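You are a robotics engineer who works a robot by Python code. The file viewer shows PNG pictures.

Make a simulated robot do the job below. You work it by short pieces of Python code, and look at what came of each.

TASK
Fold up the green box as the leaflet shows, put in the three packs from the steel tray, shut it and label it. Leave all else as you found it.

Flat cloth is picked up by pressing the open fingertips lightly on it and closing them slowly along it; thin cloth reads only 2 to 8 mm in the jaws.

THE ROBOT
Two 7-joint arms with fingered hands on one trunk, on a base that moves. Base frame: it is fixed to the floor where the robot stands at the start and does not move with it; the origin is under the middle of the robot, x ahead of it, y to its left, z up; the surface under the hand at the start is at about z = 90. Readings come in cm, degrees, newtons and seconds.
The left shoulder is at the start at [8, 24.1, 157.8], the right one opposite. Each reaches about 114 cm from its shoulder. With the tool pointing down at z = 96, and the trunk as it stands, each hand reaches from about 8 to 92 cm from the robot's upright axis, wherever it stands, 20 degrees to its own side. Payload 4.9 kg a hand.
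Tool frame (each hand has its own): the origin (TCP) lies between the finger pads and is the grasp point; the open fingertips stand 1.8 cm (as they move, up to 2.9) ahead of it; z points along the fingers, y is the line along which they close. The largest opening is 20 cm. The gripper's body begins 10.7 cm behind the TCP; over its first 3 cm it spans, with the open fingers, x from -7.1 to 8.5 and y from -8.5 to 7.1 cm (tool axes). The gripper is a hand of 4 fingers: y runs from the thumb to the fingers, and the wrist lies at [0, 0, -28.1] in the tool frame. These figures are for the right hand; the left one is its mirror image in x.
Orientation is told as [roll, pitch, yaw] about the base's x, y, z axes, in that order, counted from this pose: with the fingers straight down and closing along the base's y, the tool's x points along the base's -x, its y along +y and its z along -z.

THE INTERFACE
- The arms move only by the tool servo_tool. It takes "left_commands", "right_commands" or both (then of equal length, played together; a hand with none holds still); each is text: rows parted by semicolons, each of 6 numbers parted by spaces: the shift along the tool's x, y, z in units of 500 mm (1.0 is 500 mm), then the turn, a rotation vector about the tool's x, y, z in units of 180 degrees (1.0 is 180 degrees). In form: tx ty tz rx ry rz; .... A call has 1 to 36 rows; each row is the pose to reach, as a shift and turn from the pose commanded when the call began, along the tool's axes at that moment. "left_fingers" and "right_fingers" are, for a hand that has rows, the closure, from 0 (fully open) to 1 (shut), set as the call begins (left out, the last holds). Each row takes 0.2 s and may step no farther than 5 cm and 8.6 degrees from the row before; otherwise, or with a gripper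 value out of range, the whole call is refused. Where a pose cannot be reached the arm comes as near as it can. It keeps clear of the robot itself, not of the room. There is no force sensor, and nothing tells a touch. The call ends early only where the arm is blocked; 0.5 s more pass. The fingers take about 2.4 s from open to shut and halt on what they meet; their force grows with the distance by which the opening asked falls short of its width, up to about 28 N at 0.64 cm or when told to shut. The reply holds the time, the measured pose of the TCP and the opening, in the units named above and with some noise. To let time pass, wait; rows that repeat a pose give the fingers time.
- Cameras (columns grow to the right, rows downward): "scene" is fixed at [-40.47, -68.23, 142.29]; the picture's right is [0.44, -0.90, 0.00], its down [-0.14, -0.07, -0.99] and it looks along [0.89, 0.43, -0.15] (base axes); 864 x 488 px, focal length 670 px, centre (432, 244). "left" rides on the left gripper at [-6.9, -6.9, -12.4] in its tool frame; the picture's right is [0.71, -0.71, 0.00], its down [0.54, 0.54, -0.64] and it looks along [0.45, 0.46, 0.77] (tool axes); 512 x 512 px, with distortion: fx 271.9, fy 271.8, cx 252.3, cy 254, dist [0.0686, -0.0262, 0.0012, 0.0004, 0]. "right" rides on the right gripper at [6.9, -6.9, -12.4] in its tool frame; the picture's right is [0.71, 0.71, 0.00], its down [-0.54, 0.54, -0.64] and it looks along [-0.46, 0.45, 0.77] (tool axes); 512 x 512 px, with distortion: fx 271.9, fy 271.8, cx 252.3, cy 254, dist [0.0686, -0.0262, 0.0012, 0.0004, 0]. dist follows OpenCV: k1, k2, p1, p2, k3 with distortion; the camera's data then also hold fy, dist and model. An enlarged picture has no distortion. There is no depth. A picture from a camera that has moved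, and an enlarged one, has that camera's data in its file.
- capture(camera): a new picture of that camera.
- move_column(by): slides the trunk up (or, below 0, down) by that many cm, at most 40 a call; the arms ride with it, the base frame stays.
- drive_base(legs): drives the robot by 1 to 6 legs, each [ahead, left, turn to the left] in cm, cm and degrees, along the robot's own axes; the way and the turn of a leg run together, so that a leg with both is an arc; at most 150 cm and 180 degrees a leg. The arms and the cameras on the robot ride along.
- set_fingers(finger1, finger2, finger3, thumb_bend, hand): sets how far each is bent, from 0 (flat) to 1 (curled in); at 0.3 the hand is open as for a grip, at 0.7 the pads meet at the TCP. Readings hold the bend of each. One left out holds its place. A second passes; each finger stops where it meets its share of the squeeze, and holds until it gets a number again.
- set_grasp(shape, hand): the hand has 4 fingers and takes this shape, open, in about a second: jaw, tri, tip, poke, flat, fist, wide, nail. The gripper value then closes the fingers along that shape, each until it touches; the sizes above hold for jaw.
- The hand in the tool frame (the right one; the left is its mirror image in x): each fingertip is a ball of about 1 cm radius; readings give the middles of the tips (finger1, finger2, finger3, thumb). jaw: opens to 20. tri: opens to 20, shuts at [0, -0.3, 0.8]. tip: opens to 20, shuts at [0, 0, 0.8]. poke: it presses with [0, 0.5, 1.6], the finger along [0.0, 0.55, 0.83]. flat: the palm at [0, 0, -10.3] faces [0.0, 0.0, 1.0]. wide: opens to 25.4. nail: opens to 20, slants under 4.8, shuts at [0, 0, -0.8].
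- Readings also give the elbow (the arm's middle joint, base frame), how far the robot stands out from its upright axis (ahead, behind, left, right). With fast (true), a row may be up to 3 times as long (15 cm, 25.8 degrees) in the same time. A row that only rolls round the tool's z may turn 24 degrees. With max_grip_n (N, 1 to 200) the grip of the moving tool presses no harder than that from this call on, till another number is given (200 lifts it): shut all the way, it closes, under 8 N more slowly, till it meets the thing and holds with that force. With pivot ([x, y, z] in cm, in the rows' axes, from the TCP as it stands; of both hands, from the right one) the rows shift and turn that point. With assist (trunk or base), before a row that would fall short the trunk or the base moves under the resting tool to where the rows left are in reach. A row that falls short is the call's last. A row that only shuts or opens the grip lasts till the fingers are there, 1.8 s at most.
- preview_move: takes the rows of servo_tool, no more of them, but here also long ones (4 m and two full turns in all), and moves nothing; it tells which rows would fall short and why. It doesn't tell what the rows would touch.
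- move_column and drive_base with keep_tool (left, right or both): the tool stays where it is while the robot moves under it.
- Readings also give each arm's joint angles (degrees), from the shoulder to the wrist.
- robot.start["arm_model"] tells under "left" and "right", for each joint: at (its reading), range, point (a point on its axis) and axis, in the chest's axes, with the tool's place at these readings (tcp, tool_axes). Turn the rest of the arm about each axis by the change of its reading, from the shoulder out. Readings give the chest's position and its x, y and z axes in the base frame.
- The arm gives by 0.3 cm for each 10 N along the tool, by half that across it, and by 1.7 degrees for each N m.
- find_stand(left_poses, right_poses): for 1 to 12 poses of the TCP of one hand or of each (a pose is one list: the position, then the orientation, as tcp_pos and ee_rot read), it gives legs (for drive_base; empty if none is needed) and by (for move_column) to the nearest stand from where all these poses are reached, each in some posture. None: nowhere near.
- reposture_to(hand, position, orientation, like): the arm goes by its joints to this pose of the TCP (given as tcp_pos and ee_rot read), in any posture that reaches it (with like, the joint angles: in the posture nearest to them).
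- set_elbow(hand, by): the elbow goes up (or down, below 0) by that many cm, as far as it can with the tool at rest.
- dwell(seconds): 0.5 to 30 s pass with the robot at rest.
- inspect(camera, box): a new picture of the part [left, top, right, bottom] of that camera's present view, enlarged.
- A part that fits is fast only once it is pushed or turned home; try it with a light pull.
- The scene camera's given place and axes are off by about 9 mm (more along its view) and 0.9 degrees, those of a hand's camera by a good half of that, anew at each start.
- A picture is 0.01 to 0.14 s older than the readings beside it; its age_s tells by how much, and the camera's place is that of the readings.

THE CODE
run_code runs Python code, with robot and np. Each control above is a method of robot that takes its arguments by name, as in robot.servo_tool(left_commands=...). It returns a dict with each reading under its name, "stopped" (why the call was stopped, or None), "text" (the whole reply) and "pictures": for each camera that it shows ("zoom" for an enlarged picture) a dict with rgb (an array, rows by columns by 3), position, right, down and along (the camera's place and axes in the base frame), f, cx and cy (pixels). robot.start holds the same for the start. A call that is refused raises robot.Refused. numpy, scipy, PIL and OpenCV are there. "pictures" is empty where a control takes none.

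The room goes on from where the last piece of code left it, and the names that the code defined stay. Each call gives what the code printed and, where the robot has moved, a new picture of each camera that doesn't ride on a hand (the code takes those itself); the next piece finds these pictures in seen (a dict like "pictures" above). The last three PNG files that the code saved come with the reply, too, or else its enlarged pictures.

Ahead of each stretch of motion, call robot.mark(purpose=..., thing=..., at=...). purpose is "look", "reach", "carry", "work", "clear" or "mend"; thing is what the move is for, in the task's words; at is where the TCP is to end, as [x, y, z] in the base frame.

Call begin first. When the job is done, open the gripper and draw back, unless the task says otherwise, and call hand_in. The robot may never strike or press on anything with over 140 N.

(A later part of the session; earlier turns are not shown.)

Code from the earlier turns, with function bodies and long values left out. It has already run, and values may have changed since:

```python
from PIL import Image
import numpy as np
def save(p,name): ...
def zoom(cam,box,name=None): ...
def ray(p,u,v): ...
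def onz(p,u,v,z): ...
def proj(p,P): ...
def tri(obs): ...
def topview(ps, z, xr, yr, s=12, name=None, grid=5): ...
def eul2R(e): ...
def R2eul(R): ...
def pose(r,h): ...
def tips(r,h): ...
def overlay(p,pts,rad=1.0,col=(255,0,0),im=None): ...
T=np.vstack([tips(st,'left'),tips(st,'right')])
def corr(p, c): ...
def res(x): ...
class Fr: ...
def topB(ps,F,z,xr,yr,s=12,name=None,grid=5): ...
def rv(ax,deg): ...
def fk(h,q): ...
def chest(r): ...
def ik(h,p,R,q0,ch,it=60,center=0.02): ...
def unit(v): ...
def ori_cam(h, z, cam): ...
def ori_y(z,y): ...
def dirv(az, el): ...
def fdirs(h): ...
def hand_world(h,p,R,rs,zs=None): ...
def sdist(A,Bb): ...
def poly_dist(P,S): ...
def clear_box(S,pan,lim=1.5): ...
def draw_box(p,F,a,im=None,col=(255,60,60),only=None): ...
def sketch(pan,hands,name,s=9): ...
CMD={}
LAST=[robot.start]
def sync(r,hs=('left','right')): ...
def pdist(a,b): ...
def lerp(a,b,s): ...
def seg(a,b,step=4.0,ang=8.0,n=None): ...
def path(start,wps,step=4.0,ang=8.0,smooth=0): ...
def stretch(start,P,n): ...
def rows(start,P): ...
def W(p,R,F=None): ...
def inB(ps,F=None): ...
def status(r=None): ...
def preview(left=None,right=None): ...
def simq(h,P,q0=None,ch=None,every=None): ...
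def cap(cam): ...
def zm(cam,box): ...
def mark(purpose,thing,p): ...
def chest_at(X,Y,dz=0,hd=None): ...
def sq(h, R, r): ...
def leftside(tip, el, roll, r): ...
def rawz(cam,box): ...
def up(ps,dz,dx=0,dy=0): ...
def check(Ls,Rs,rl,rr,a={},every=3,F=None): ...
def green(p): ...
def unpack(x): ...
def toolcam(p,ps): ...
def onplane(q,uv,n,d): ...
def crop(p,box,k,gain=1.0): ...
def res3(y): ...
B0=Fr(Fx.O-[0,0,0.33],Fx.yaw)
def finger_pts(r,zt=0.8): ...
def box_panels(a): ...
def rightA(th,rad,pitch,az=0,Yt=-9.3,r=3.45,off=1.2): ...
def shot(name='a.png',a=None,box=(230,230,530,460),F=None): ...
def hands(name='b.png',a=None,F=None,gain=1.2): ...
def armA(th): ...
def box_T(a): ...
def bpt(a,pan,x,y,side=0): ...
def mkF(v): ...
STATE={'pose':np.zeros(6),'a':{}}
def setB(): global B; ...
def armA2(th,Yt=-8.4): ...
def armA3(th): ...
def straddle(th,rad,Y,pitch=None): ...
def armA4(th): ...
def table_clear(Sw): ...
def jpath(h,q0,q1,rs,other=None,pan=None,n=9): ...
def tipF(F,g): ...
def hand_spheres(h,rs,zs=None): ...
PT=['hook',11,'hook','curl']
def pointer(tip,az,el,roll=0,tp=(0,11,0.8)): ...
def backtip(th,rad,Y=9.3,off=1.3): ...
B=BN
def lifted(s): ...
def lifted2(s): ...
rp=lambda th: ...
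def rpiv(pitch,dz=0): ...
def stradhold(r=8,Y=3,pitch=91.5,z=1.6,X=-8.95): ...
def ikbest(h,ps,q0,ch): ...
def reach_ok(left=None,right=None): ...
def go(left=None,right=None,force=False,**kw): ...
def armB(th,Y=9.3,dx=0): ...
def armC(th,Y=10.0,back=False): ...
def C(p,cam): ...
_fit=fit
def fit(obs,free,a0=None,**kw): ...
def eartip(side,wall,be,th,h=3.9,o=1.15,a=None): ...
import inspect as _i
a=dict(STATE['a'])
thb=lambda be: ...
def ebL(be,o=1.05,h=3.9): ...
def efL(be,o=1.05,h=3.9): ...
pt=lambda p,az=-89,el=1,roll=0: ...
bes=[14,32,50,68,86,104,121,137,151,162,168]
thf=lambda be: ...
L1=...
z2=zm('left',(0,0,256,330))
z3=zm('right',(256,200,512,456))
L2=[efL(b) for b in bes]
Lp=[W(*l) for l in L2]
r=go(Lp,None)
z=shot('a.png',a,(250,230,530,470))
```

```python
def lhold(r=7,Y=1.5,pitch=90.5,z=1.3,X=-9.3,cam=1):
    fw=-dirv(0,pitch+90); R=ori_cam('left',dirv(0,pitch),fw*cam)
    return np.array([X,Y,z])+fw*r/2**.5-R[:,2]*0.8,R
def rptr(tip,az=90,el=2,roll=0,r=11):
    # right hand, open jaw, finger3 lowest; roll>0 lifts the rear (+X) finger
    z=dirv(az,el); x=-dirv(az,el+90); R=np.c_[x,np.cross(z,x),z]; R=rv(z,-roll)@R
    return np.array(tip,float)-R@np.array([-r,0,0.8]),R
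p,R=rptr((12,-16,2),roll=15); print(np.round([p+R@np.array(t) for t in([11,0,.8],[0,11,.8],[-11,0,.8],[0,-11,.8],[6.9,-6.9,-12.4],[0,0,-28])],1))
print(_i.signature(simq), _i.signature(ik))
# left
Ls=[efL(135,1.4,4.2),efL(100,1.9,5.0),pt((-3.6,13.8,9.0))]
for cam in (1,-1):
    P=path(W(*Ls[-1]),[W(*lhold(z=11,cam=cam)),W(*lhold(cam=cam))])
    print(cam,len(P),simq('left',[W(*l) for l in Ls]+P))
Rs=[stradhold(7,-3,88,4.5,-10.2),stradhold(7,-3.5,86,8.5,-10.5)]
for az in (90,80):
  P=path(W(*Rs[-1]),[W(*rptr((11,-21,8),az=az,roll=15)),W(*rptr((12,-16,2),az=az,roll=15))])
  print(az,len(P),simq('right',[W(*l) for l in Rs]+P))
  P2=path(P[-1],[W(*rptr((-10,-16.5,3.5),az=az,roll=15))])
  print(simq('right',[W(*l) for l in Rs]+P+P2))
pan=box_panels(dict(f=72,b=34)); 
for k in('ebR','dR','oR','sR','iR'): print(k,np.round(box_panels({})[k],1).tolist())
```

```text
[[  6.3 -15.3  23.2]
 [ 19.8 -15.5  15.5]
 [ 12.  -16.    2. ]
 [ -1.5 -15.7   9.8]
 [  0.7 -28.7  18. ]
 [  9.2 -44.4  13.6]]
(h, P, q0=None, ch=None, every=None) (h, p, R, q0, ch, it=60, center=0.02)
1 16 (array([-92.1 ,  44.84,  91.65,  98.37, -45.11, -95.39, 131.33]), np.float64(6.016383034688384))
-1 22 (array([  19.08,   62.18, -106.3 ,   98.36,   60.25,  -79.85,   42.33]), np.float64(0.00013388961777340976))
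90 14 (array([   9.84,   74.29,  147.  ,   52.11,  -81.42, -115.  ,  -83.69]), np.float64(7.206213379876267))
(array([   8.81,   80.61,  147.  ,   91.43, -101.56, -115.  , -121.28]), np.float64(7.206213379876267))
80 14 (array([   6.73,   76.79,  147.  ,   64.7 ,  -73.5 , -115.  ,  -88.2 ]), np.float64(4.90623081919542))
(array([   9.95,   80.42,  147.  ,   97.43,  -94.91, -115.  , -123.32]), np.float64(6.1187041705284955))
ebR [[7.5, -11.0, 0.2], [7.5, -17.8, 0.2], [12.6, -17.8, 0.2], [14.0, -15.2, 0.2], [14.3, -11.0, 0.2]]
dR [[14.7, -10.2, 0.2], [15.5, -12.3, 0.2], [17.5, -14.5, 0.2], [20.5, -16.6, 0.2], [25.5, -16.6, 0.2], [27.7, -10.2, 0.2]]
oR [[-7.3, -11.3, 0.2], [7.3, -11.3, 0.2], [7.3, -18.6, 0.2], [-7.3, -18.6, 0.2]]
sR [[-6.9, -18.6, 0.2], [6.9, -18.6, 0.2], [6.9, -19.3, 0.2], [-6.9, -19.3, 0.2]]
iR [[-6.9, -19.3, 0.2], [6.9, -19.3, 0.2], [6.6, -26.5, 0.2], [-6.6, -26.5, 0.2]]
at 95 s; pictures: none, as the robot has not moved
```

```python
def pv(h,P):
    if len(P)>36: P=stretch(CMD[h],P,36)
    t=robot.preview_move(**{h+'_commands':rows(CMD[h],P)})['text']; return t.split('\n'+h+' fingertips')[0][:600]
for cam in (1,-1):
    P=[W(*l) for l in Ls]+path(W(*Ls[-1]),[W(*lhold(z=11,cam=cam)),W(*lhold(cam=cam))])
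    print('L',cam,pv('left',P))
for az in (90,80,70):
  for roll in(15,):
    P=[W(*l) for l in Rs]+path(W(*Rs[-1]),[W(*rptr((11,-21,8),az=az,roll=roll)),W(*rptr((12,-16,2),az=az,roll=roll))])
    print('R',az,pv('right',P))
    P2=path(P[-1],[W(*rptr((-10,-16.5,3.5),az=az,roll=roll))])
    print('R2',az,pv('right',P+P2))
am=robot.start['arm_model']; print(am['left']); print(am['right'])
```

```text
L 1 left hand would fall short: row 14, 15, 16, 17, 18, 19 (row 14: the arm would meet the other arm; short by 0.4 cm and 2.0 degrees; the last pose is in reach with the trunk moved by -30.0 cm; with assist the robot looks for a place from which the rows are in reach)
L -1 left hand would fall short: row 16, 17, 18, 19, 20, 21, 22, 23, 24, 25 (row 16: the arm would meet the other arm; short by 1.0 cm and 10.0 degrees; the last pose is in reach with the trunk moved by -30.0 cm; with assist the robot looks for a place from which the rows are in reach)
R 90 every row is in reach
R2 90 right hand would fall short: row 22 (row 22: joint 1, 6 at its end (1 is at the shoulder); short by 1.7 cm and 0.0 degrees; another posture of the arm reaches the last pose; with assist the robot looks for a place from which the rows are in reach)
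R 80 every row is in reach
R2 80 right hand would fall short: row 21, 22 (row 21: joint 1, 6 at its end (1 is at the shoulder); short by 1.8 cm and 0.0 degrees; another posture of the arm reaches the last pose; with assist the robot looks for a place from which the rows are in reach)
R 70 every row is in reach
R2 70 every row is in reach
{'at': [3.84, 22.43, 3.55, 92.49, -1.46, -114.7, 82.24], 'range': [[-107.0, 107.0], [-66.0, 124.0], [-147.0, 147.0], [2.0, 147.0], [-164.0, 164.0], [-115.0, 115.0], [-172.0, 172.0]], 'point': [[7.27, 24.17, 11.07], [7.32, 24.17, 0.04], [12.48, 24.5, -12.34], [28.3, 25.8, -39.64], [41.91, 27.55, -37.78], [67.09, 30.99, -25.87], [67.15, 30.98, -32.87]], 'axis': [[-0.0043, 0.0005, 1.0], [0.0669, -0.9978, 0.0008], [-0.3847, -0.0251, 0.9227], [0.1239, -0.992, 0.0246], [-0.8972, -0.1226, -0.4244], [0.1346, -0.9909, 0.0015], [-0.0073, 0.0005, 1.0]], 'slides': [False, False, False, False, False, False, False], 'tcp': [67.3, 30.97, -53.94], 'tool_axes': [[-1.0, 0.0004, -0.0073], [0.0004, 1.0, -0.0005], [0.0073, -0.0005, -1.0]]}
{'at': [52.04, 46.84, -78.64, 110.92, 50.44, -112.11, -43.72], 'range': [[-107.0, 107.0], [-66.0, 124.0], [-147.0, 147.0], [2.0, 147.0], [-164.0, 164.0], [-115.0, 115.0], [-172.0, 172.0]], 'point': [[7.27, -24.02, 11.09], [7.32, -24.02, 0.06], [13.38, -31.74, -9.09], [31.06, -47.7, -29.82], [42.49, -40.34, -27.21], [60.38, -21.54, -16.52], [60.44, -21.54, -23.52]], 'axis': [[0.0043, -0.0005, -1.0], [-0.7884, -0.6152, -0.0031], [0.4517, -0.5754, -0.6818], [0.2542, -0.6495, 0.7166], [0.6375, 0.6697, 0.3809], [0.7226, -0.6912, 0.006], [0.0077, -0.0006, -1.0]], 'slides': [False, False, False, False, False, False, False], 'tcp': [60.6, -21.56, -44.59], 'tool_axes': [[-1.0, 0.0001, -0.0077], [0.0001, 1.0, -0.0006], [0.0077, -0.0006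, -1.0]]}
at 95 s; pictures: scene
```

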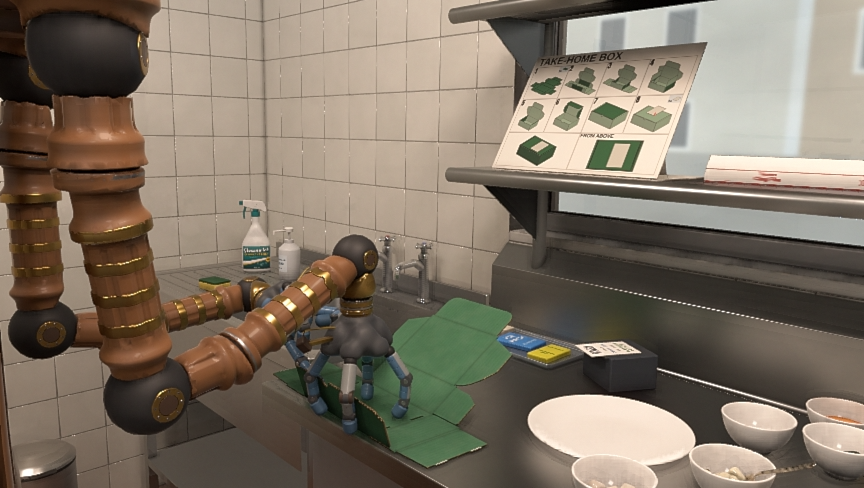

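```python
def pv2(L,R_):
    n=max(len(L),len(R_)); L=list(L)+[L[-1]]*(n-len(L)); R_=list(R_)+[R_[-1]]*(n-len(R_))
    if n>36: L=stretch(CMD['left'],L,36); R_=stretch(CMD['right'],R_,36)
    t=robot.preview_move(left_commands=rows(CMD['left'],L),right_commands=rows(CMD['right'],R_))['text']; return t.split('\nleft fingertips')[0][:700]
a=dict(f=72,b=34,ebL=90,efL=90)
LA=[W(*l) for l in [efL(140,1.3,4.1),efL(108,1.7,4.6),pt((-3.6,13.6,7.4)),pt((-3.8,14.2,10.0),el=5)]]
RA=[W(*x) for x in [stradhold(7,-3,89,2.6,-9.6),stradhold(7,-3,88,5.2,-10.3),stradhold(7,-3.3,87,7.8,-10.8),stradhold(7,-4.5,86,10,-10.8)]]
check(LA,RA,PT,7,a,every=1)
for cam in(1,-1):
    LB=path(LA[-1],[W(*lhold(z=9.6,X=-10.6,cam=cam))],ang=8.3)+[W(*lhold(z=z_,X=x_,cam=cam)) for z_,x_ in((6.6,-10.4),(3.8,-9.9),(2.0,-9.5),(1.3,-9.3))]
    RB=path(RA[-1],[W(*rptr((13,-23,6.5),az=88,roll=15)),W(*rptr((13,-21,2.2),az=88,roll=15)),W(*rptr((12.3,-16.3,1.9),az=88,roll=15))],ang=8.3)
    n=max(len(LB),len(RB)); RB=stretch(RA[-1],RB,n) if len(RB)<n else RB
    print(cam,len(LB),len(RB),pv2(LA+LB,RA+RB))
    check(LB,RB,lambda i:max(7,11-0.8*i),lambda i:min(11,7+0.8*i),a,every=1)
```

```text
0 hh 5.6 tabL 3.9 tabR 1.5 L {'efL': -1.2} R {'base': 1.3, 'front': -0.2, 'efR': 0.9}
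1 hh 7.8 tabL 4.6 tabR 4.1 L {'efL': -0.8} R {'front': -0.1}
2 hh 10.4 tabL 5.8 tabR 6.8 L {} R {'front': 0.2}
3 hh 12.2 tabL 8.4 tabR 9.0 L {} R {}
1 16 16 left hand would fall short: row 15, 16, 17, 18 (row 15: joint 6, 7 at its end (1 is at the shoulder); short by 1.1 cm and 7.0 degrees; the last pose is in reach with the trunk moved by -30.0 cm; with assist the robot looks for a place from which the rows are in reach)
0 hh 10.3 tabL 7.7 tabR 9.0 L {} R {}
1 hh 10.7 tabL 7.9 tabR 8.8 L {} R {}
2 hh 10.7 tabL 8.1 tabR 8.2 L {} R {}
3 hh 9.6 tabL 8.5 tabR 7.4 L {} R {}
4 hh 7.8 tabL 8.8 tabR 6.6 L {} R {}
5 hh 7.5 tabL 9.1 tabR 5.6 L {} R {}
6 hh 9.0 tabL 8.9 tabR 5.2 L {'efL': 1.4} R {}
7 hh 10.5 tabL 8.7 tabR 4.9 L {'efL': 1.4} R {}
8 hh 11.8 tabL 8.6 tabR 4.8 L {'front': 1.4} R {}
9 hh 13.9 tabL 8.5 tabR 4.8 L {'front': 1.3} R {}
10 hh 15.9 tabL 8.5 tabR 5.0 L {'front': 1.3} R {}
11 hh 14.8 tabL 8.4 tabR 5.3 L {'front': 1.5} R {}
12 hh 13.8 tabL 5.4 tabR 3.2 L {'front': -0.3} R {}
13 hh 12.9 tabL 2.6 tabR 1.1 L {'front': -0.2} R {}
14 hh 10.8 tabL 0.8 tabR 0.9 L {'base': 0.4, 'front': -0.2} R {'ebR': 0.4}
15 hh 8.8 tabL 0.1 tabR 0.8 L {'base': -0.3, 'front': -0.2} R {'ebR': -0.1}
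-1 22 22 every row is in reach
0 hh 10.8 tabL 7.9 tabR 9.0 L {} R {}
1 hh 9.9 tabL 8.3 tabR 9.0 L {} R {}
2 hh 9.8 tabL 8.7 tabR 8.6 L {} R {}
3 hh 10.3 tabL 9.2 tabR 8.0 L {} R {}
4 hh 10.7 tabL 9.7 tabR 7.3 L {} R {}
5 hh 8.7 tabL 10.1 tabR 6.5 L {} R {}
6 hh 7.6 tabL 9.9 tabR 6.1 L {} R {}
7 hh 7.3 tabL 9.8 tabR 5.7 L {} R {}
8 hh 7.9 tabL 9.7 tabR 5.4 L {} R {}
9 hh 9.0 tabL 9.6 tabR 5.1 L {} R {}
10 hh 9.8 tabL 9.3 tabR 4.9 L {} R {}
11 hh 11.2 tabL 8.9 tabR 4.8 L {'efL': 1.1} R {}
12 hh 13.4 tabL 8.7 tabR 4.8 L {'efL': 0.8} R {}
13 hh 16.1 tabL 8.5 tabR 4.8 L {'efL': 0.8} R {}
14 hh 17.3 tabL 8.3 tabR 5.0 L {'efL': 1.2} R {}
15 hh 17.7 tabL 8.3 tabR 5.2 L {} R {}
16 hh 16.3 tabL 8.3 tabR 4.6 L {} R {}
17 hh 14.1 tabL 8.4 tabR 3.0 L {'front': 1.5} R {}
18 hh 13.2 tabL 5.4 tabR 1.4 L {'front': -0.3} R {}
19 hh 11.6 tabL 2.6 tabR 1.0 L {'front': -0.2} R {'ebR': 1.2}
20 hh 10.2 tabL 0.8 tabR 0.9 L {'base': 0.4, 'front': -0.2} R {'ebR': 0.2}
21 hh 8.8 tabL 0.1 tabR 0.8 L {'base': -0.3, 'front': -0.2} R {'ebR': -0.1}
at 95 s; pictures: scene
```

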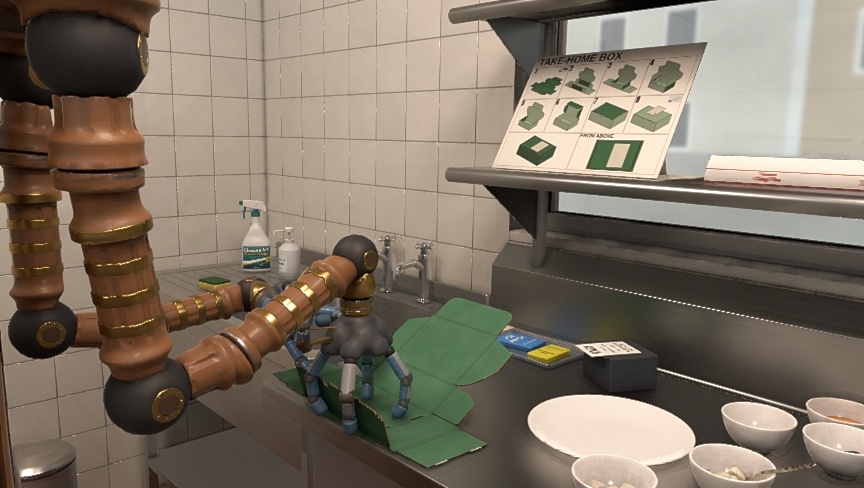

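```python
RA=[W(*x) for x in [stradhold(7,-3,89,2.7,-9.8),stradhold(7,-3,88,5.4,-10.8),stradhold(7,-3.3,87,8.2,-11.2),stradhold(7,-4.8,86,10.2,-11.0)]]
mark('clear','green box: let go of the front-left ear and the floor',LA[-1][0])
r=go(LA,RA)
mark('reach','green box: floor (left hand) and back-right ear (right hand)',W(*lhold(cam=-1))[0])
r=robot.set_grasp(shape='jaw',hand='left'); print(r['left_bend'],r['left_shape'],r['stopped'])
a=dict(f=72,b=34,ebL=90,efL=90)
z=shot('a.png',a,(250,230,530,470)); ps=hands('b.png',a)
```

```text
left B [-4.19 14.35 20.76] err [-0.05 -0.12  0.15] [ 0.1  -0.1   0.06] w 3.42 q [17.6, -1.8, -4.1, 107.3, 87.8, -102.1, 104.5] bend [0.76, 0.31, 0.75, 1.0]
right B [-6.05 -4.97 11.54] err [ 0.07 -0.17  0.19] [ 0.21 -0.03  0.13] w 12.0 q [-90.1, 30.1, 92.4, 125.4, -33.0, -115.2, -66.9] bend [0.46, 0.46, 0.46, 0.46]
t 97.3 stopped None
[0.32, 0.3, 0.32, 0.33] jaw None
at 98 s; pictures: scene, a.png, b.png
```

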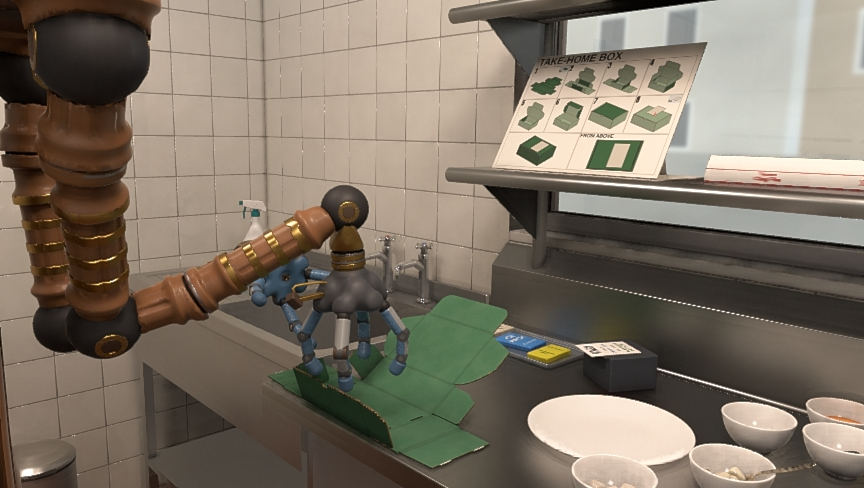

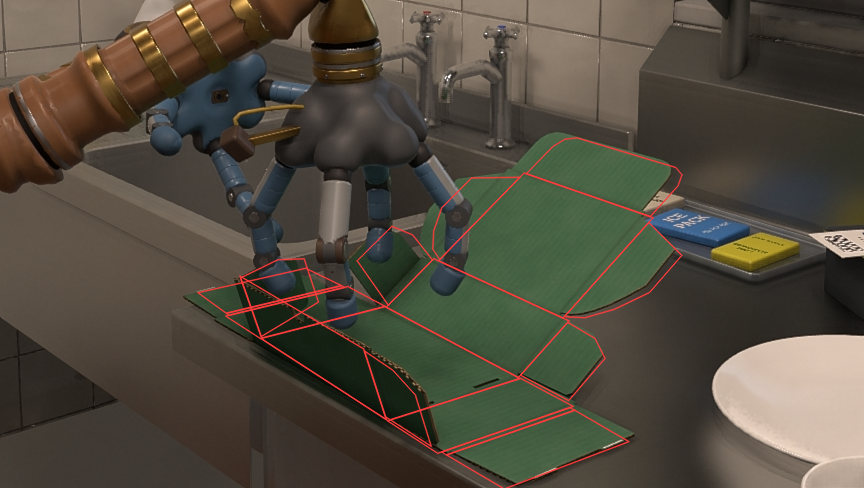

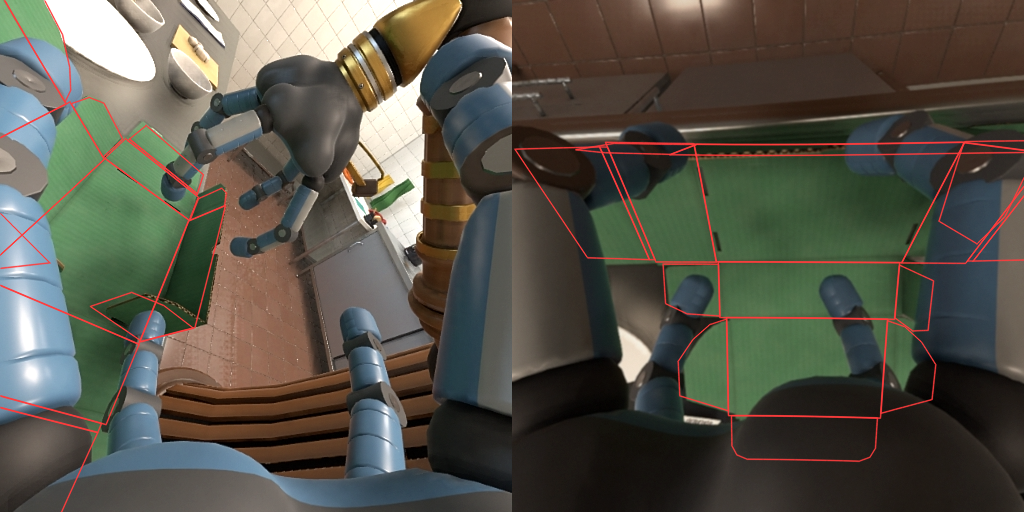

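```python
zA=zm('scene',(335,380,495,470)); zB=zm('scene',(255,330,415,420)); zC=zm('scene',(370,285,530,375))
Image.fromarray(zA['rgb']).save('a.png'); Image.fromarray(zB['rgb']).save('b.png'); 
zR=zm('right',(100,100,440,440)); Image.fromarray(np.clip(zR['rgb']*1.5,0,255).astype(np.uint8)).save('c.png')
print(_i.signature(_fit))
```

```text
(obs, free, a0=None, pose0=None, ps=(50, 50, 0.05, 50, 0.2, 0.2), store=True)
at 98 s; pictures: a.png, b.png, c.png
```

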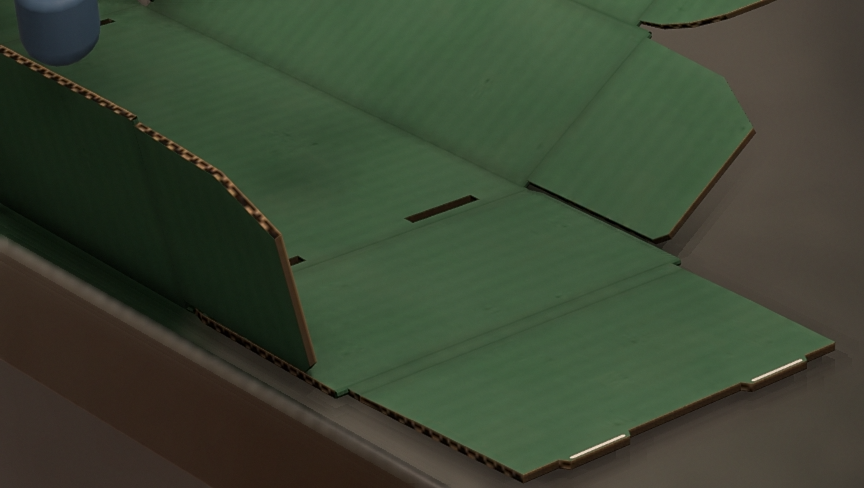

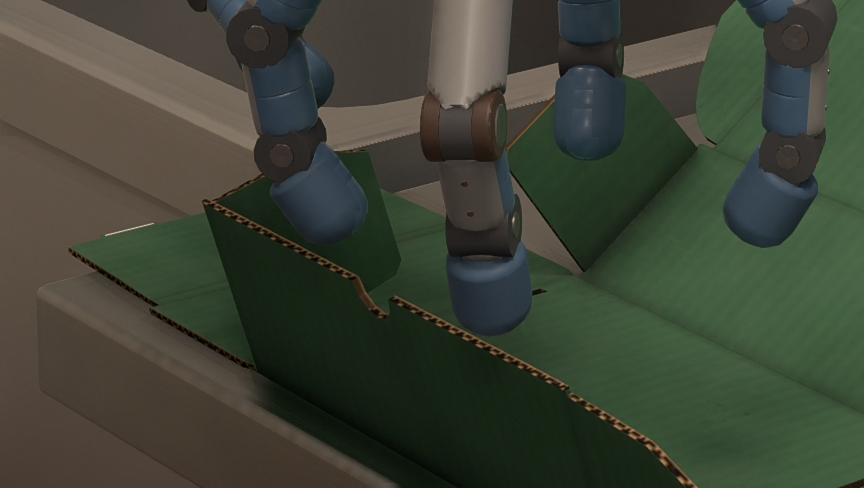

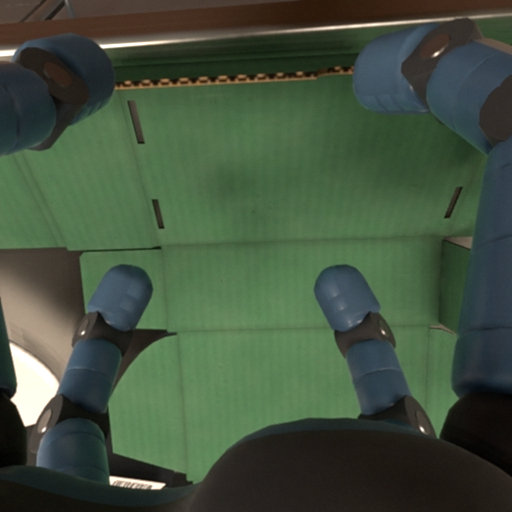

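```python
obs=[(zA,(835,343),'iR',6.5,-26.2,1),(zA,(525,474),'iR',-6.5,-26.2,1),(zA,(442,209),'base',3.75,-10.6,1),(zA,(277,235),'efR',-12.5,-17.6,-1),(zA,(750,128),'ebR',12.5,-17.6,1),
(zB,(69,248),'iL',-6.5,26.2,1),(zB,(510,148),'ebL',7.4,17.6,1),(zB,(400,262),'efL',-7.4,17.6,1),(zB,(369,152),'efL',-12.5,17.6,1),
(zR,(136,121),'base',-3.75,-10.6,1),(zR,(158,213),'base',3.75,-10.6,1),(zR,(453,202),'base',3.75,10.6,1),(zR,(81,252),'ebR',7.4,-17.6,1)]
F,af=fit(obs,['f','b','ebL','efL'],dict(f=72,b=34,ebL=90,efL=90))
print(STATE); setB()
a=dict(STATE['a']); z=shot('a.png',a,(250,230,530,470))
```

```text
pose [-4.26 -5.09  0.04  4.92  0.08 -0.12] {'f': (np.float64(73.7), np.float64(1.2)), 'b': (np.float64(31.0), np.float64(1.7)), 'ebL': (np.float64(88.3), np.float64(2.4)), 'efL': (np.float64(85.6), np.float64(1.8))} res mm [0.3 0.8 0.8 0.8 2.9 0.6 1.2 3.6 1.2 2.1 1.8 1.5 1.3]
{'pose': array([-4.26, -5.09,  0.04,  4.92,  0.08, -0.12]), 'a': {'f': np.float64(73.66872097508812), 'b': np.float64(31.031920915012407), 'ebL': np.float64(88.27488317851169), 'efL': np.float64(85.62276626815077)}}
at 98 s; pictures: a.png
```

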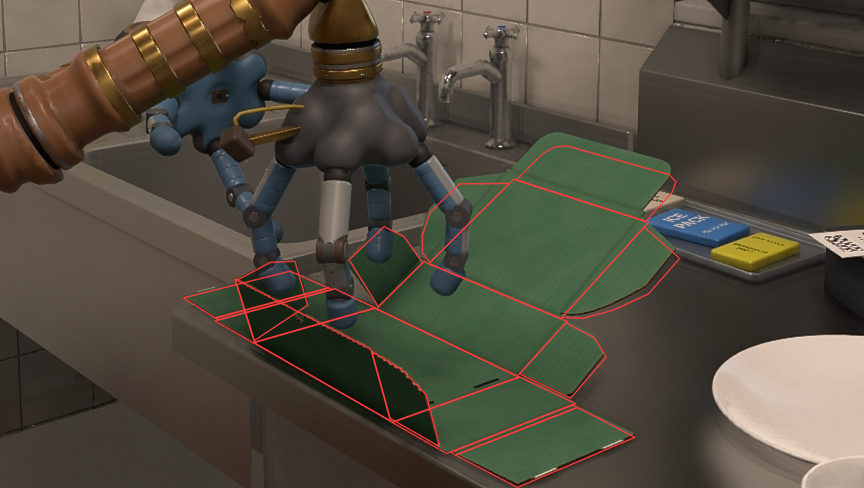

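```python
STATE['a']['b']=33; a=dict(STATE['a'])
BT=mkF([-4.6,-5,0,-8,0,0])
LB=path(CMD['left'],[W(*lhold(z=9.8,X=-11.1,cam=-1))],ang=8.4)+[W(*lhold(z=z_,X=x_,cam=-1)) for z_,x_ in((6.8,-11.0),(4.0,-10.3),(2.2,-9.7),(1.5,-9.4))]
RB=path(CMD['right'],[W(*rptr((13,-23,5.5),az=88,roll=15),BT),W(*rptr((12.8,-21,2.8),az=88,roll=15),BT)],ang=8.3)
n=max(len(LB),len(RB)); RB=stretch(CMD['right'],RB,n-3)
print(len(LB),len(RB),pv2(LB,RB))
check(LB,RB,lambda i:max(7,11-0.8*i),lambda i:min(11,7+0.8*i),a,every=2)
# whole right-ear sequence, long rows
def ebR(be,o=1.05,h=4.0,th=None,roll=15,az=88): return rptr(eartip(-1,'b',be,np.interp(be,[0,45,90,130,160],[34,39,37,33,31]) if th is None else th,h=h,o=o),az=az,roll=roll)
def efR(be,o=1.05,h=3.9,roll=0): return rptr(eartip(-1,'f',be,thf(be),h=h,o=o),az=np.interp(be,[0,150],[78,88]),roll=roll)
S=[W(*x,BT) for x in [ebR(0),ebR(50),ebR(100),ebR(155),ebR(90),ebR(0),rptr((0,-18,8),az=82),efR(0),efR(50),efR(100),efR(155),efR(90),rptr((-9,-24,4),az=65,el=0)]]
LT=W(*lhold(cam=-1),BT)
print(pv2(LB+[LT],RB+[RB[-1]]*4+S))
for be in(0,40,80,120,155):
    for roll in(0,15,30):
        aa=dict(a); aa.update(ebR=be,b=np.interp(be,[0,45,90,130,160],[34,39,37,33,31])); print('b',be,roll,end=' '); check([W(*lhold(cam=-1))],[W(*ebR(be,roll=roll))],7,11,aa)
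for be in(0,40,80,120,155):
    for roll in(0,15):
        aa=dict(a); aa.update(ebR=85,b=55,efR=be,f=thf(be)); print('f',be,roll,end=' '); check([W(*lhold(cam=-1))],[W(*efR(be,roll=roll))],7,11,aa)
```

```text
22 19 right hand would fall short: row 17, 18, 19, 20, 21, 22 (row 17: joint 3, 6 at its end (1 is at the shoulder); short by 0.7 cm and 3.0 degrees; another posture of the arm reaches the last pose; with assist the robot looks for a place from which the rows are in reach)
0 hh 11.2 tabL 7.9 tabR 9.2 L {} R {}
2 hh 10.2 tabL 8.8 tabR 8.7 L {} R {}
4 hh 10.9 tabL 9.7 tabR 7.4 L {} R {}
6 hh 8.3 tabL 10.0 tabR 6.1 L {} R {}
8 hh 7.3 tabL 9.7 tabR 5.3 L {} R {}
10 hh 8.7 tabL 9.5 tabR 4.6 L {} R {}
12 hh 10.5 tabL 8.9 tabR 4.2 L {'efL': 1.0} R {}
14 hh 14.9 tabL 8.5 tabR 4.1 L {} R {}
16 hh 15.3 tabL 8.5 tabR 4.2 L {} R {}
18 hh 13.3 tabL 5.6 tabR 1.6 L {'front': 0.5} R {'iR': 1.4}
20 hh 13.2 tabL 1.0 tabR 1.6 L {'base': 0.6, 'front': 0.1} R {'iR': 1.4}
21 hh 13.2 tabL 0.3 tabR 1.6 L {'base': -0.1, 'front': 0.0} R {'iR': 1.4}
right hand would fall short: row 17, 18, 19, 20, 21, 22, 23, 24, 25, 26, 27, 28, 29, 30, 31, 32, 33, 34, 35, 36 (row 17: joint 3, 6 at its end (1 is at the shoulder); short by 0.7 cm and 3.0 degrees; another posture of the arm reaches the last pose; with assist the robot looks for a place from which the rows are in reach)
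b 0 0 0 hh 9.5 tabL 0.1 tabR 0.5 L {'base': -0.3, 'front': 0.0} R {'ebR': -0.5, 'dR': 0.9}
b 0 15 0 hh 9.4 tabL 0.1 tabR 0.5 L {'base': -0.3, 'front': 0.0} R {'ebR': -0.5}
b 0 30 0 hh 10.1 tabL 0.1 tabR 0.5 L {'base': -0.3, 'front': 0.0} R {'ebR': -0.5}
b 40 0 0 hh 9.5 tabL 0.1 tabR 3.6 L {'base': -0.3, 'front': 0.0} R {'ebR': -0.3}
b 40 15 0 hh 9.9 tabL 0.1 tabR 3.6 L {'base': -0.3, 'front': 0.0} R {'ebR': -0.3}
b 40 30 0 hh 8.6 tabL 0.1 tabR 3.6 L {'base': -0.3, 'front': 0.0} R {'ebR': -0.3}
b 80 0 0 hh 7.0 tabL 0.1 tabR 5.3 L {'base': -0.3, 'front': 0.0} R {'ebR': -0.3}
b 80 15 0 hh 6.8 tabL 0.1 tabR 5.3 L {'base': -0.3, 'front': 0.0} R {'ebR': -0.3}
b 80 30 0 hh 5.9 tabL 0.1 tabR 5.3 L {'base': -0.3, 'front': 0.0} R {'ebR': -0.3}
b 120 0 0 hh 3.6 tabL 0.1 tabR 5.2 L {'base': -0.3, 'front': 0.0} R {'ebR': -0.2}
b 120 15 0 hh 3.6 tabL 0.1 tabR 5.2 L {'base': -0.3, 'front': 0.0} R {'ebR': -0.2}
b 120 30 0 hh 3.1 tabL 0.1 tabR 5.2 L {'base': -0.3, 'front': 0.0} R {'ebR': -0.2}
b 155 0 0 hh 1.0 tabL 0.1 tabR 3.7 L {'base': -0.3, 'front': 0.0} R {'ebR': -0.2}
b 155 15 0 hh 2.5 tabL 0.1 tabR 3.7 L {'base': -0.3, 'front': 0.0} R {'ebR': -0.2}
b 155 30 0 hh 2.3 tabL 0.1 tabR 3.7 L {'base': -0.3, 'front': 0.0} R {'ebR': -0.2}
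f 0 0 0 hh 9.7 tabL 0.1 tabR 2.7 L {'base': -0.3, 'front': -0.1} R {'efR': -0.3}
f 0 15 0 hh 9.7 tabL 0.1 tabR 2.7 L {'base': -0.3, 'front': -0.1} R {'efR': -0.3}
f 40 0 0 hh 9.8 tabL 0.1 tabR 3.5 L {'base': -0.3, 'front': 0.4} R {'efR': -0.3}
f 40 15 0 hh 9.8 tabL 0.1 tabR 3.5 L {'base': -0.3, 'front': 0.4} R {'efR': -0.3}
f 80 0 0 hh 7.5 tabL 0.1 tabR 4.1 L {'base': -0.3, 'front': 0.1} R {'efR': -0.3}
f 80 15 0 hh 7.5 tabL 0.1 tabR 4.1 L {'base': -0.3, 'front': 0.1} R {'efR': -0.3}
f 120 0 0 hh 5.1 tabL 0.1 tabR 4.3 L {'base': -0.3, 'front': -0.2} R {'efR': -0.2}
f 120 15 0 hh 5.1 tabL 0.1 tabR 4.3 L {'base': -0.3, 'front': -0.2} R {'efR': -0.2}
f 155 0 0 hh 2.7 tabL 0.1 tabR 3.8 L {'base': -0.3, 'front': -0.5} R {'efR': -0.2}
f 155 15 0 hh 2.7 tabL 0.1 tabR 3.8 L {'base': -0.3, 'front': -0.5} R {'front': 1.4, 'efR': -0.2}
at 98 s; pictures: scene
```

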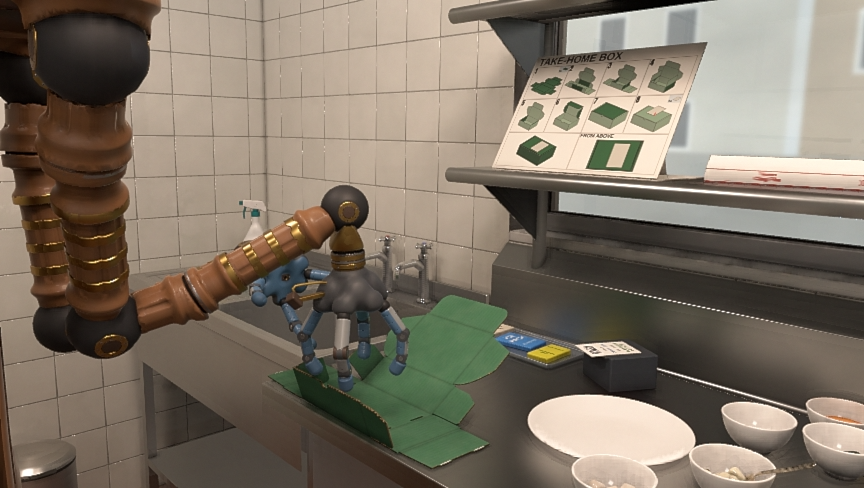

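```python
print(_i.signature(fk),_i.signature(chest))
r0=r; ch=chest(r0); q0=np.array(r0['right_joint angles'])
o=fk('right',q0,ch); print(type(o),[np.shape(x) for x in o]); print(o[0],r0['right_tcp_pos'])
T=W(*rptr((12,-24,8),az=85,roll=15),BT)
for seed in ([20,20,-30,80,-90,-90,-90],[40,35,-60,80,-60,-90,-90],[60,45,-80,80,-40,-90,-90],[0,10,0,80,-90,-90,-90],[-30,10,30,80,-90,-90,-90],[20,20,-30,80,90,90,90]):
    print(seed,ik('right',*T,np.array(seed,float),ch,center=0.0))
```

```text
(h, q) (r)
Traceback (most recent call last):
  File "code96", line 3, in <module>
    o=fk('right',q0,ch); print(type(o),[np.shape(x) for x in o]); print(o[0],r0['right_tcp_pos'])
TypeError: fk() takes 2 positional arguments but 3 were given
at 98 s; pictures: none, as the robot has not moved
```

```python
o=fk('right',q0); print(type(o),[np.shape(x) for x in o]); print([np.shape(x) for x in ch])
print(ch[0]+ch[1]@o[0],r0['right_tcp_pos'])
T=W(*rptr((12,-24,8),az=85,roll=15),BT)
for seed in ([20,20,-30,80,-90,-90,-90],[40,35,-60,80,-60,-90,-90],[60,45,-80,80,-40,-90,-90],[0,10,0,80,-90,-90,-90],[-30,10,30,80,-90,-90,-90],[20,20,-30,80,90,90,90]):
    print(seed,ik('right',*T,np.array(seed,float),ch,center=0.0))
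```

```text
<class 'tuple'> [(3,), (3, 3), (7, 3), (7, 3)]
[(3,), (3, 3)]
[ 56.71  -4.33 101.36] [57.01, -4.73, 101.15]
[20, 20, -30, 80, -90, -90, -90] (array([  69.25,   78.39, -135.22,   76.68, -164.  ,  -70.2 ,  -64.05]), np.float64(0.003274949737596958), np.float64(0.007100557550188499), array([[ 13.98,   4.78, 162.09],
       [ 14.  ,   4.76, 151.05],
       [ 12.69,  -8.32, 148.38],
       [ 12.61, -38.55, 139.27],
       [ 20.44, -44.61, 129.59],
       [ 39.36, -48.99, 109.33],
       [ 43.86, -43.63, 109.08]]))
[40, 35, -60, 80, -60, -90, -90] (array([  65.37,   81.8 , -141.44,   76.68, -155.66,  -72.1 ,  -69.52]), np.float64(6.171668930758635e-07), np.float64(1.2484770433525515e-06), array([[ 13.98,   4.78, 162.09],
       [ 14.  ,   4.76, 151.05],
       [ 13.58,  -8.51, 149.17],
       [ 15.19, -39.12, 141.57],
       [ 22.43, -45.05, 131.36],
       [ 39.36, -48.99, 109.33],
       [ 43.86, -43.63, 109.08]]))
[60, 45, -80, 80, -40, -90, -90] (array([  65.37,   81.8 , -141.45,   76.68, -155.65,  -72.1 ,  -69.52]), np.float64(1.2743871894962373e-06), np.float64(2.1454028832364092e-06), array([[ 13.98,   4.78, 162.09],
       [ 14.  ,   4.76, 151.05],
       [ 13.58,  -8.51, 149.17],
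       [ 15.19, -39.12, 141.57],
       [ 22.43, -45.05, 131.37],
       [ 39.36, -48.99, 109.33],
       [ 43.86, -43.63, 109.08]]))
[0, 10, 0, 80, -90, -90, -90] (array([-107.  ,  -66.  ,   48.85,   77.06, -164.  ,  -69.22,  -60.08]), np.float64(6.008652709698389), np.float64(15.204005172156045), array([[ 13.98,   4.78, 162.09],
       [ 13.99,   4.76, 151.05],
       [ 11.98,  -7.34, 145.62],
       [ 10.54, -35.01, 130.46],
       [ 18.9 , -39.65, 120.45],
       [ 39.5 , -41.51, 101.47],
       [ 44.43, -36.69, 102.67]]))
[-30, 10, 30, 80, -90, -90, -90] (array([-107.  ,  -66.  ,   48.85,   77.06, -164.  ,  -69.22,  -60.08]), np.float64(6.008652709698386), np.float64(15.20400517215602), array([[ 13.98,   4.78, 162.09],
       [ 13.99,   4.76, 151.05],
       [ 11.98,  -7.34, 145.62],
       [ 10.54, -35.01, 130.46],
       [ 18.9 , -39.65, 120.45],
       [ 39.5 , -41.51, 101.47],
       [ 44.43, -36.69, 102.67]]))
[20, 20, -30, 80, 90, 90, 90] (array([ 61.27,  20.4 , -32.35,  76.65, -80.06, 106.37, 168.73]), np.float64(1.137825737950994e-06), np.float64(2.891184582915814e-06), array([[ 13.98,   4.78, 162.09],
       [ 14.  ,   4.76, 151.05],
       [ 14.19,   0.07, 138.49],
       [ 16.99, -14.08, 110.4 ],
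       [ 23.82, -25.71, 107.3 ],
       [ 39.37, -48.99, 109.32],
       [ 43.86, -43.63, 109.08]]))
at 98 s; pictures: none, as the robot has not moved
```

```python
sols=[]
for seed in ([20,10,-5,80,90,-100,0],[40,25,-20,80,80,-100,0],[60,35,-50,80,90,-100,0],[-20,10,60,80,60,-100,0]):
    s=ik('right',*T,np.array(seed,float),ch,center=0.0); print(np.round(s[0]),round(s[1],2),round(s[2],2),'elbow',np.round(B0.b(s[3][3])));sols.append(s[0])
def jpath(h,qa,qb,ch,n=12):
    o=[]
    for s in np.linspace(0,1,n+1)[1:]:
        p,R,J,_=fk(h,qa+s*(qb-qa)); o.append((ch[0]+ch[1]@p,ch[1]@R))
    return o
for s in sols[:3]:
    P=jpath('right',q0,s,ch); print(np.round([B.b(p[0]) for p in P]).tolist())
    check([CMD['left']],P,11,7,a,every=1)
```

```text
[  48.   19.  -13.   77.   94. -111.  -11.] 0.0 0.0 elbow [-39. -34.  20.]
[  59.   20.  -29.   77.   99. -107.  -11.] 0.0 0.0 elbow [-41. -36.  21.]
[  70.   23.  -47.   77.  105. -102.  -12.] 0.0 0.0 elbow [-42. -39.  21.]
[  38.   18.    1.   77.   90. -115.  -10.] 0.0 0.0 elbow [-38. -32.  20.]
[[-0.0, -3.0, 13.0], [5.0, -3.0, 14.0], [9.0, -3.0, 16.0], [12.0, -5.0, 17.0], [13.0, -6.0, 18.0], [14.0, -8.0, 18.0], [14.0, -11.0, 18.0], [13.0, -13.0, 18.0], [11.0, -16.0, 18.0], [9.0, -19.0, 18.0], [6.0, -22.0, 18.0], [3.0, -25.0, 19.0]]
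0 hh 9.3 tabL 8.4 tabR 9.5 L {} R {}
1 hh 10.0 tabL 8.4 tabR 10.0 L {} R {}
2 hh 10.4 tabL 8.4 tabR 10.8 L {} R {}
3 hh 10.5 tabL 8.4 tabR 11.5 L {} R {}
4 hh 12.0 tabL 8.4 tabR 12.0 L {} R {}
5 hh 14.1 tabL 8.4 tabR 12.4 L {} R {}
6 hh 16.7 tabL 8.4 tabR 12.6 L {} R {}
7 hh 19.7 tabL 8.4 tabR 12.5 L {} R {}
8 hh 23.0 tabL 8.4 tabR 11.7 L {} R {}
9 hh 26.8 tabL 8.4 tabR 11.1 L {} R {}
10 hh 31.2 tabL 8.4 tabR 9.7 L {} R {}
11 hh 35.5 tabL 8.4 tabR 8.5 L {} R {}
[[0.0, -3.0, 13.0], [6.0, -3.0, 15.0], [10.0, -3.0, 17.0], [13.0, -4.0, 19.0], [15.0, -6.0, 20.0], [16.0, -8.0, 21.0], [16.0, -10.0, 20.0], [14.0, -13.0, 20.0], [12.0, -16.0, 20.0], [9.0, -19.0, 19.0], [6.0, -22.0, 19.0], [3.0, -25.0, 19.0]]
0 hh 8.9 tabL 8.4 tabR 9.9 L {} R {}
1 hh 9.8 tabL 8.4 tabR 11.1 L {} R {}
2 hh 9.3 tabL 8.4 tabR 12.4 L {} R {}
3 hh 10.0 tabL 8.4 tabR 13.5 L {} R {}
4 hh 11.9 tabL 8.4 tabR 14.2 L {} R {}
5 hh 14.3 tabL 8.4 tabR 14.5 L {} R {}
6 hh 16.9 tabL 8.4 tabR 14.4 L {} R {}
7 hh 19.8 tabL 8.4 tabR 14.2 L {} R {}
8 hh 23.1 tabL 8.4 tabR 13.3 L {} R {}
9 hh 26.8 tabL 8.4 tabR 12.1 L {} R {}
10 hh 31.2 tabL 8.4 tabR 10.2 L {} R {}
11 hh 35.5 tabL 8.4 tabR 8.5 L {} R {}
[[1.0, -2.0, 14.0], [8.0, -2.0, 17.0], [12.0, -2.0, 20.0], [16.0, -3.0, 22.0], [18.0, -5.0, 24.0], [18.0, -7.0, 24.0], [18.0, -9.0, 24.0], [16.0, -12.0, 23.0], [13.0, -15.0, 22.0], [10.0, -19.0, 21.0], [7.0, -22.0, 20.0], [3.0, -25.0, 19.0]]
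0 hh 8.4 tabL 8.4 tabR 10.6 L {} R {}
1 hh 9.4 tabL 8.4 tabR 12.5 L {} R {}
2 hh 7.9 tabL 8.4 tabR 14.6 L {} R {}
3 hh 9.5 tabL 8.4 tabR 16.3 L {} R {}
4 hh 12.0 tabL 8.4 tabR 17.3 L {} R {}
5 hh 14.5 tabL 8.4 tabR 17.6 L {} R {}
6 hh 17.0 tabL 8.4 tabR 17.3 L {} R {}
7 hh 19.7 tabL 8.4 tabR 16.6 L {} R {}
8 hh 22.8 tabL 8.4 tabR 15.8 L {} R {}
9 hh 26.6 tabL 8.4 tabR 13.8 L {} R {}
10 hh 31.0 tabL 8.4 tabR 11.1 L {} R {}
11 hh 35.5 tabL 8.4 tabR 8.5 L {} R {}
at 98 s; pictures: none, as the robot has not moved
```

```python
mark('reach','green box: back-right ear',T[0])
r=robot.reposture_to(hand='right',position=[float(x) for x in T[0]],orientation=[float(x) for x in R2eul(T[1])],like=[float(x) for x in sols[1]])
print(r['stopped'],r['clock'],r['right_joint angles'],pdist(T,pose(r,'right')))
CMD['right']=T; LAST[0]=r
z=shot('a.png',a,(250,230,560,470))
```

```text
None 108.1 [57.5, 18.7, -26.3, 78.3, 97.9, -108.2, -10.5] (np.float64(0.1285495283136996), np.float64(0.19095875490279876))
at 108 s; pictures: scene, a.png
```

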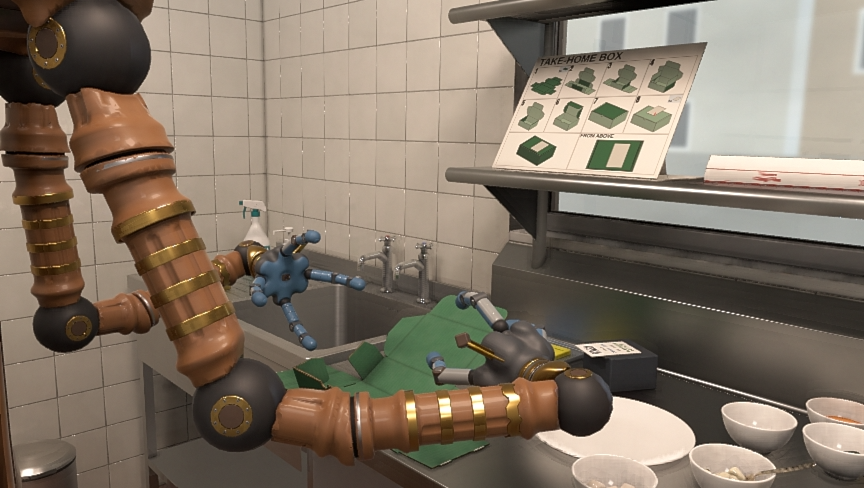

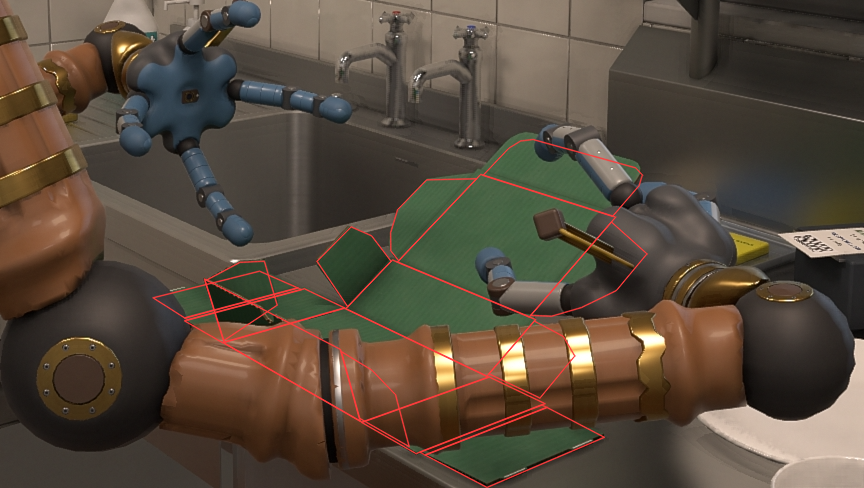

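```python
LB=path(CMD['left'],[W(*lhold(z=9.8,X=-11.1,cam=-1))],ang=8.4)+[W(*lhold(z=z_,X=x_,cam=-1)) for z_,x_ in((6.8,-11.0),(4.0,-10.3),(2.2,-9.7),(1.5,-9.4))]
RB=stretch(CMD['right'],[W(*rptr((12.8,-21.5,3.0),az=88,roll=15),BT)],len(LB))
print(pv2(LB,RB))
mark('reach','green box: floor (left hand), back-right ear (right hand)',LB[-1][0])
r=go(LB,RB,lf=0.4,rf=0.0)
print(np.round(B.b(tips(r,'left')),1)); print(np.round(BT.b(tips(r,'right')),1))
z=shot('a.png',a,(250,230,560,470)); ps=hands('b.png',a)
```

```text
every row is in reach
left B [-4.56  1.2   2.49] err [-0.12 -0.3   0.23] [ 0.14 -0.36  0.08] w 11.88 q [22.0, 51.1, -97.8, 100.8, 50.3, -90.9, 40.6] bend [0.46, 0.47, 0.46, 0.46]
right B [  4.43 -23.22  13.7 ] err [-0.04  0.16  0.05] [-0.01 -0.07 -0.06] w 19.91 q [54.1, 20.6, -27.9, 69.0, 96.5, -107.6, -18.5] bend [0.3, 0.3, 0.3, 0.3]
t 113.0 stopped None
[[-9.5 -3.7  1.7]
 [ 0.4 -3.7  1.6]
 [ 0.2  6.1  1.7]
 [-9.5  6.   1.8]]
[[  7.1 -20.4  24.2]
 [ 20.4 -21.1  16.5]
 [ 12.7 -21.4   3. ]
 [ -0.7 -20.6  10.8]]
at 113 s; pictures: scene, a.png, b.png
```

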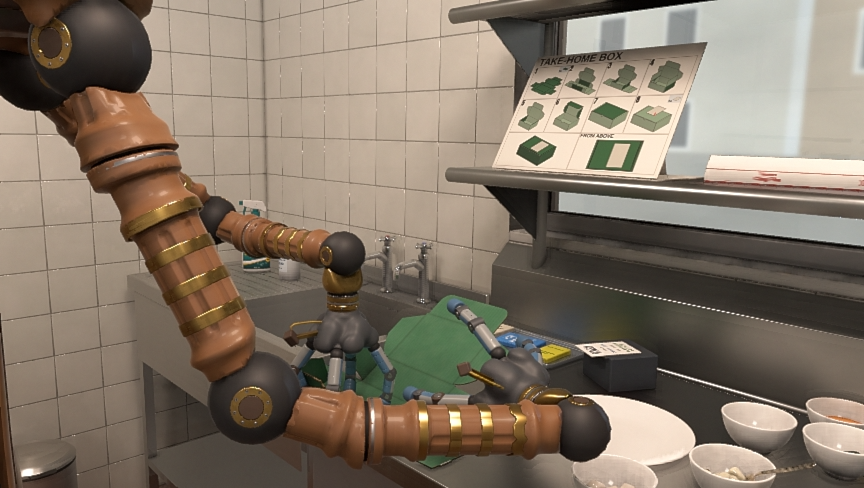

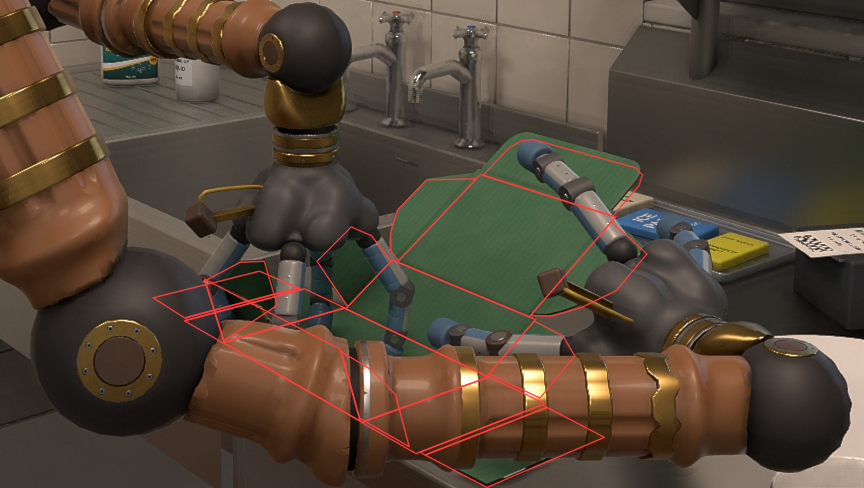

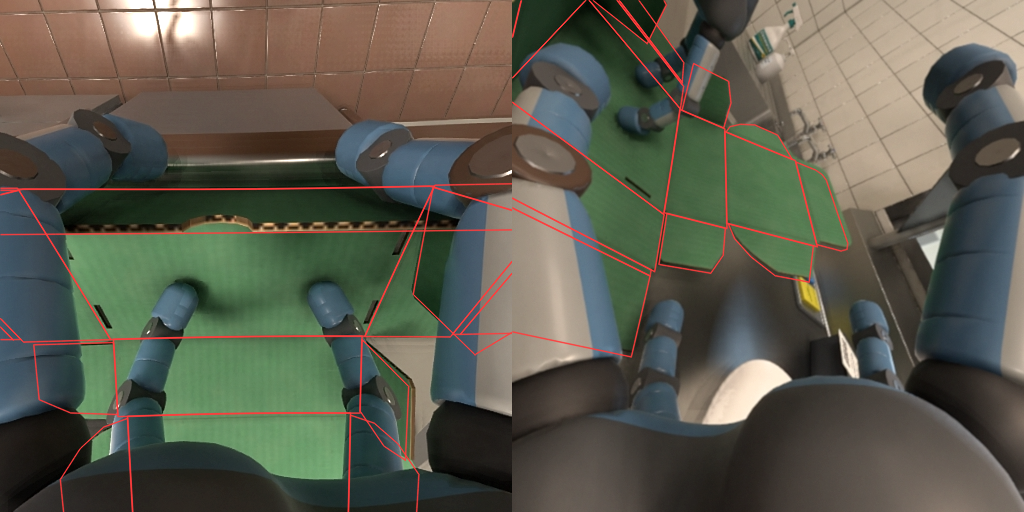

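```python
E=W(*lhold(z=1.5,X=-9.3,cam=-1),BT)
Lp=seg(CMD['left'],E,n=5)
mark('work','green box: turn the blank so the right flap overhangs',E[0])
r=go(Lp,None)
print(np.round(BT.b(tips(r,'left')),1))
z=shot('a.png',a,(250,230,560,470),BT); ps=hands('b.png',a,BT)
```

```text
left B [-4.42  2.24  2.44] err [-0.2  -0.32  0.18] [-0.23 -0.68  0.3 ] w 12.04 q [23.5, 53.2, -100.3, 102.0, 51.6, -88.9, 29.1] bend [0.46, 0.45, 0.46, 0.46]
right B [  4.46 -23.24  13.7 ] err [-0.01  0.14  0.05] [ 0.02  0.13 -0.07] w 19.91 q [54.1, 20.6, -27.9, 69.0, 96.5, -107.6, -18.5] bend [0.3, 0.3, 0.3, 0.3]
t 114.5 stopped None
[[-9.3 -3.8  1.6]
 [ 0.7 -4.   1.7]
 [ 0.4  6.2  1.6]
 [-9.5  6.   1.6]]
at 114 s; pictures: scene, a.png, b.png
```

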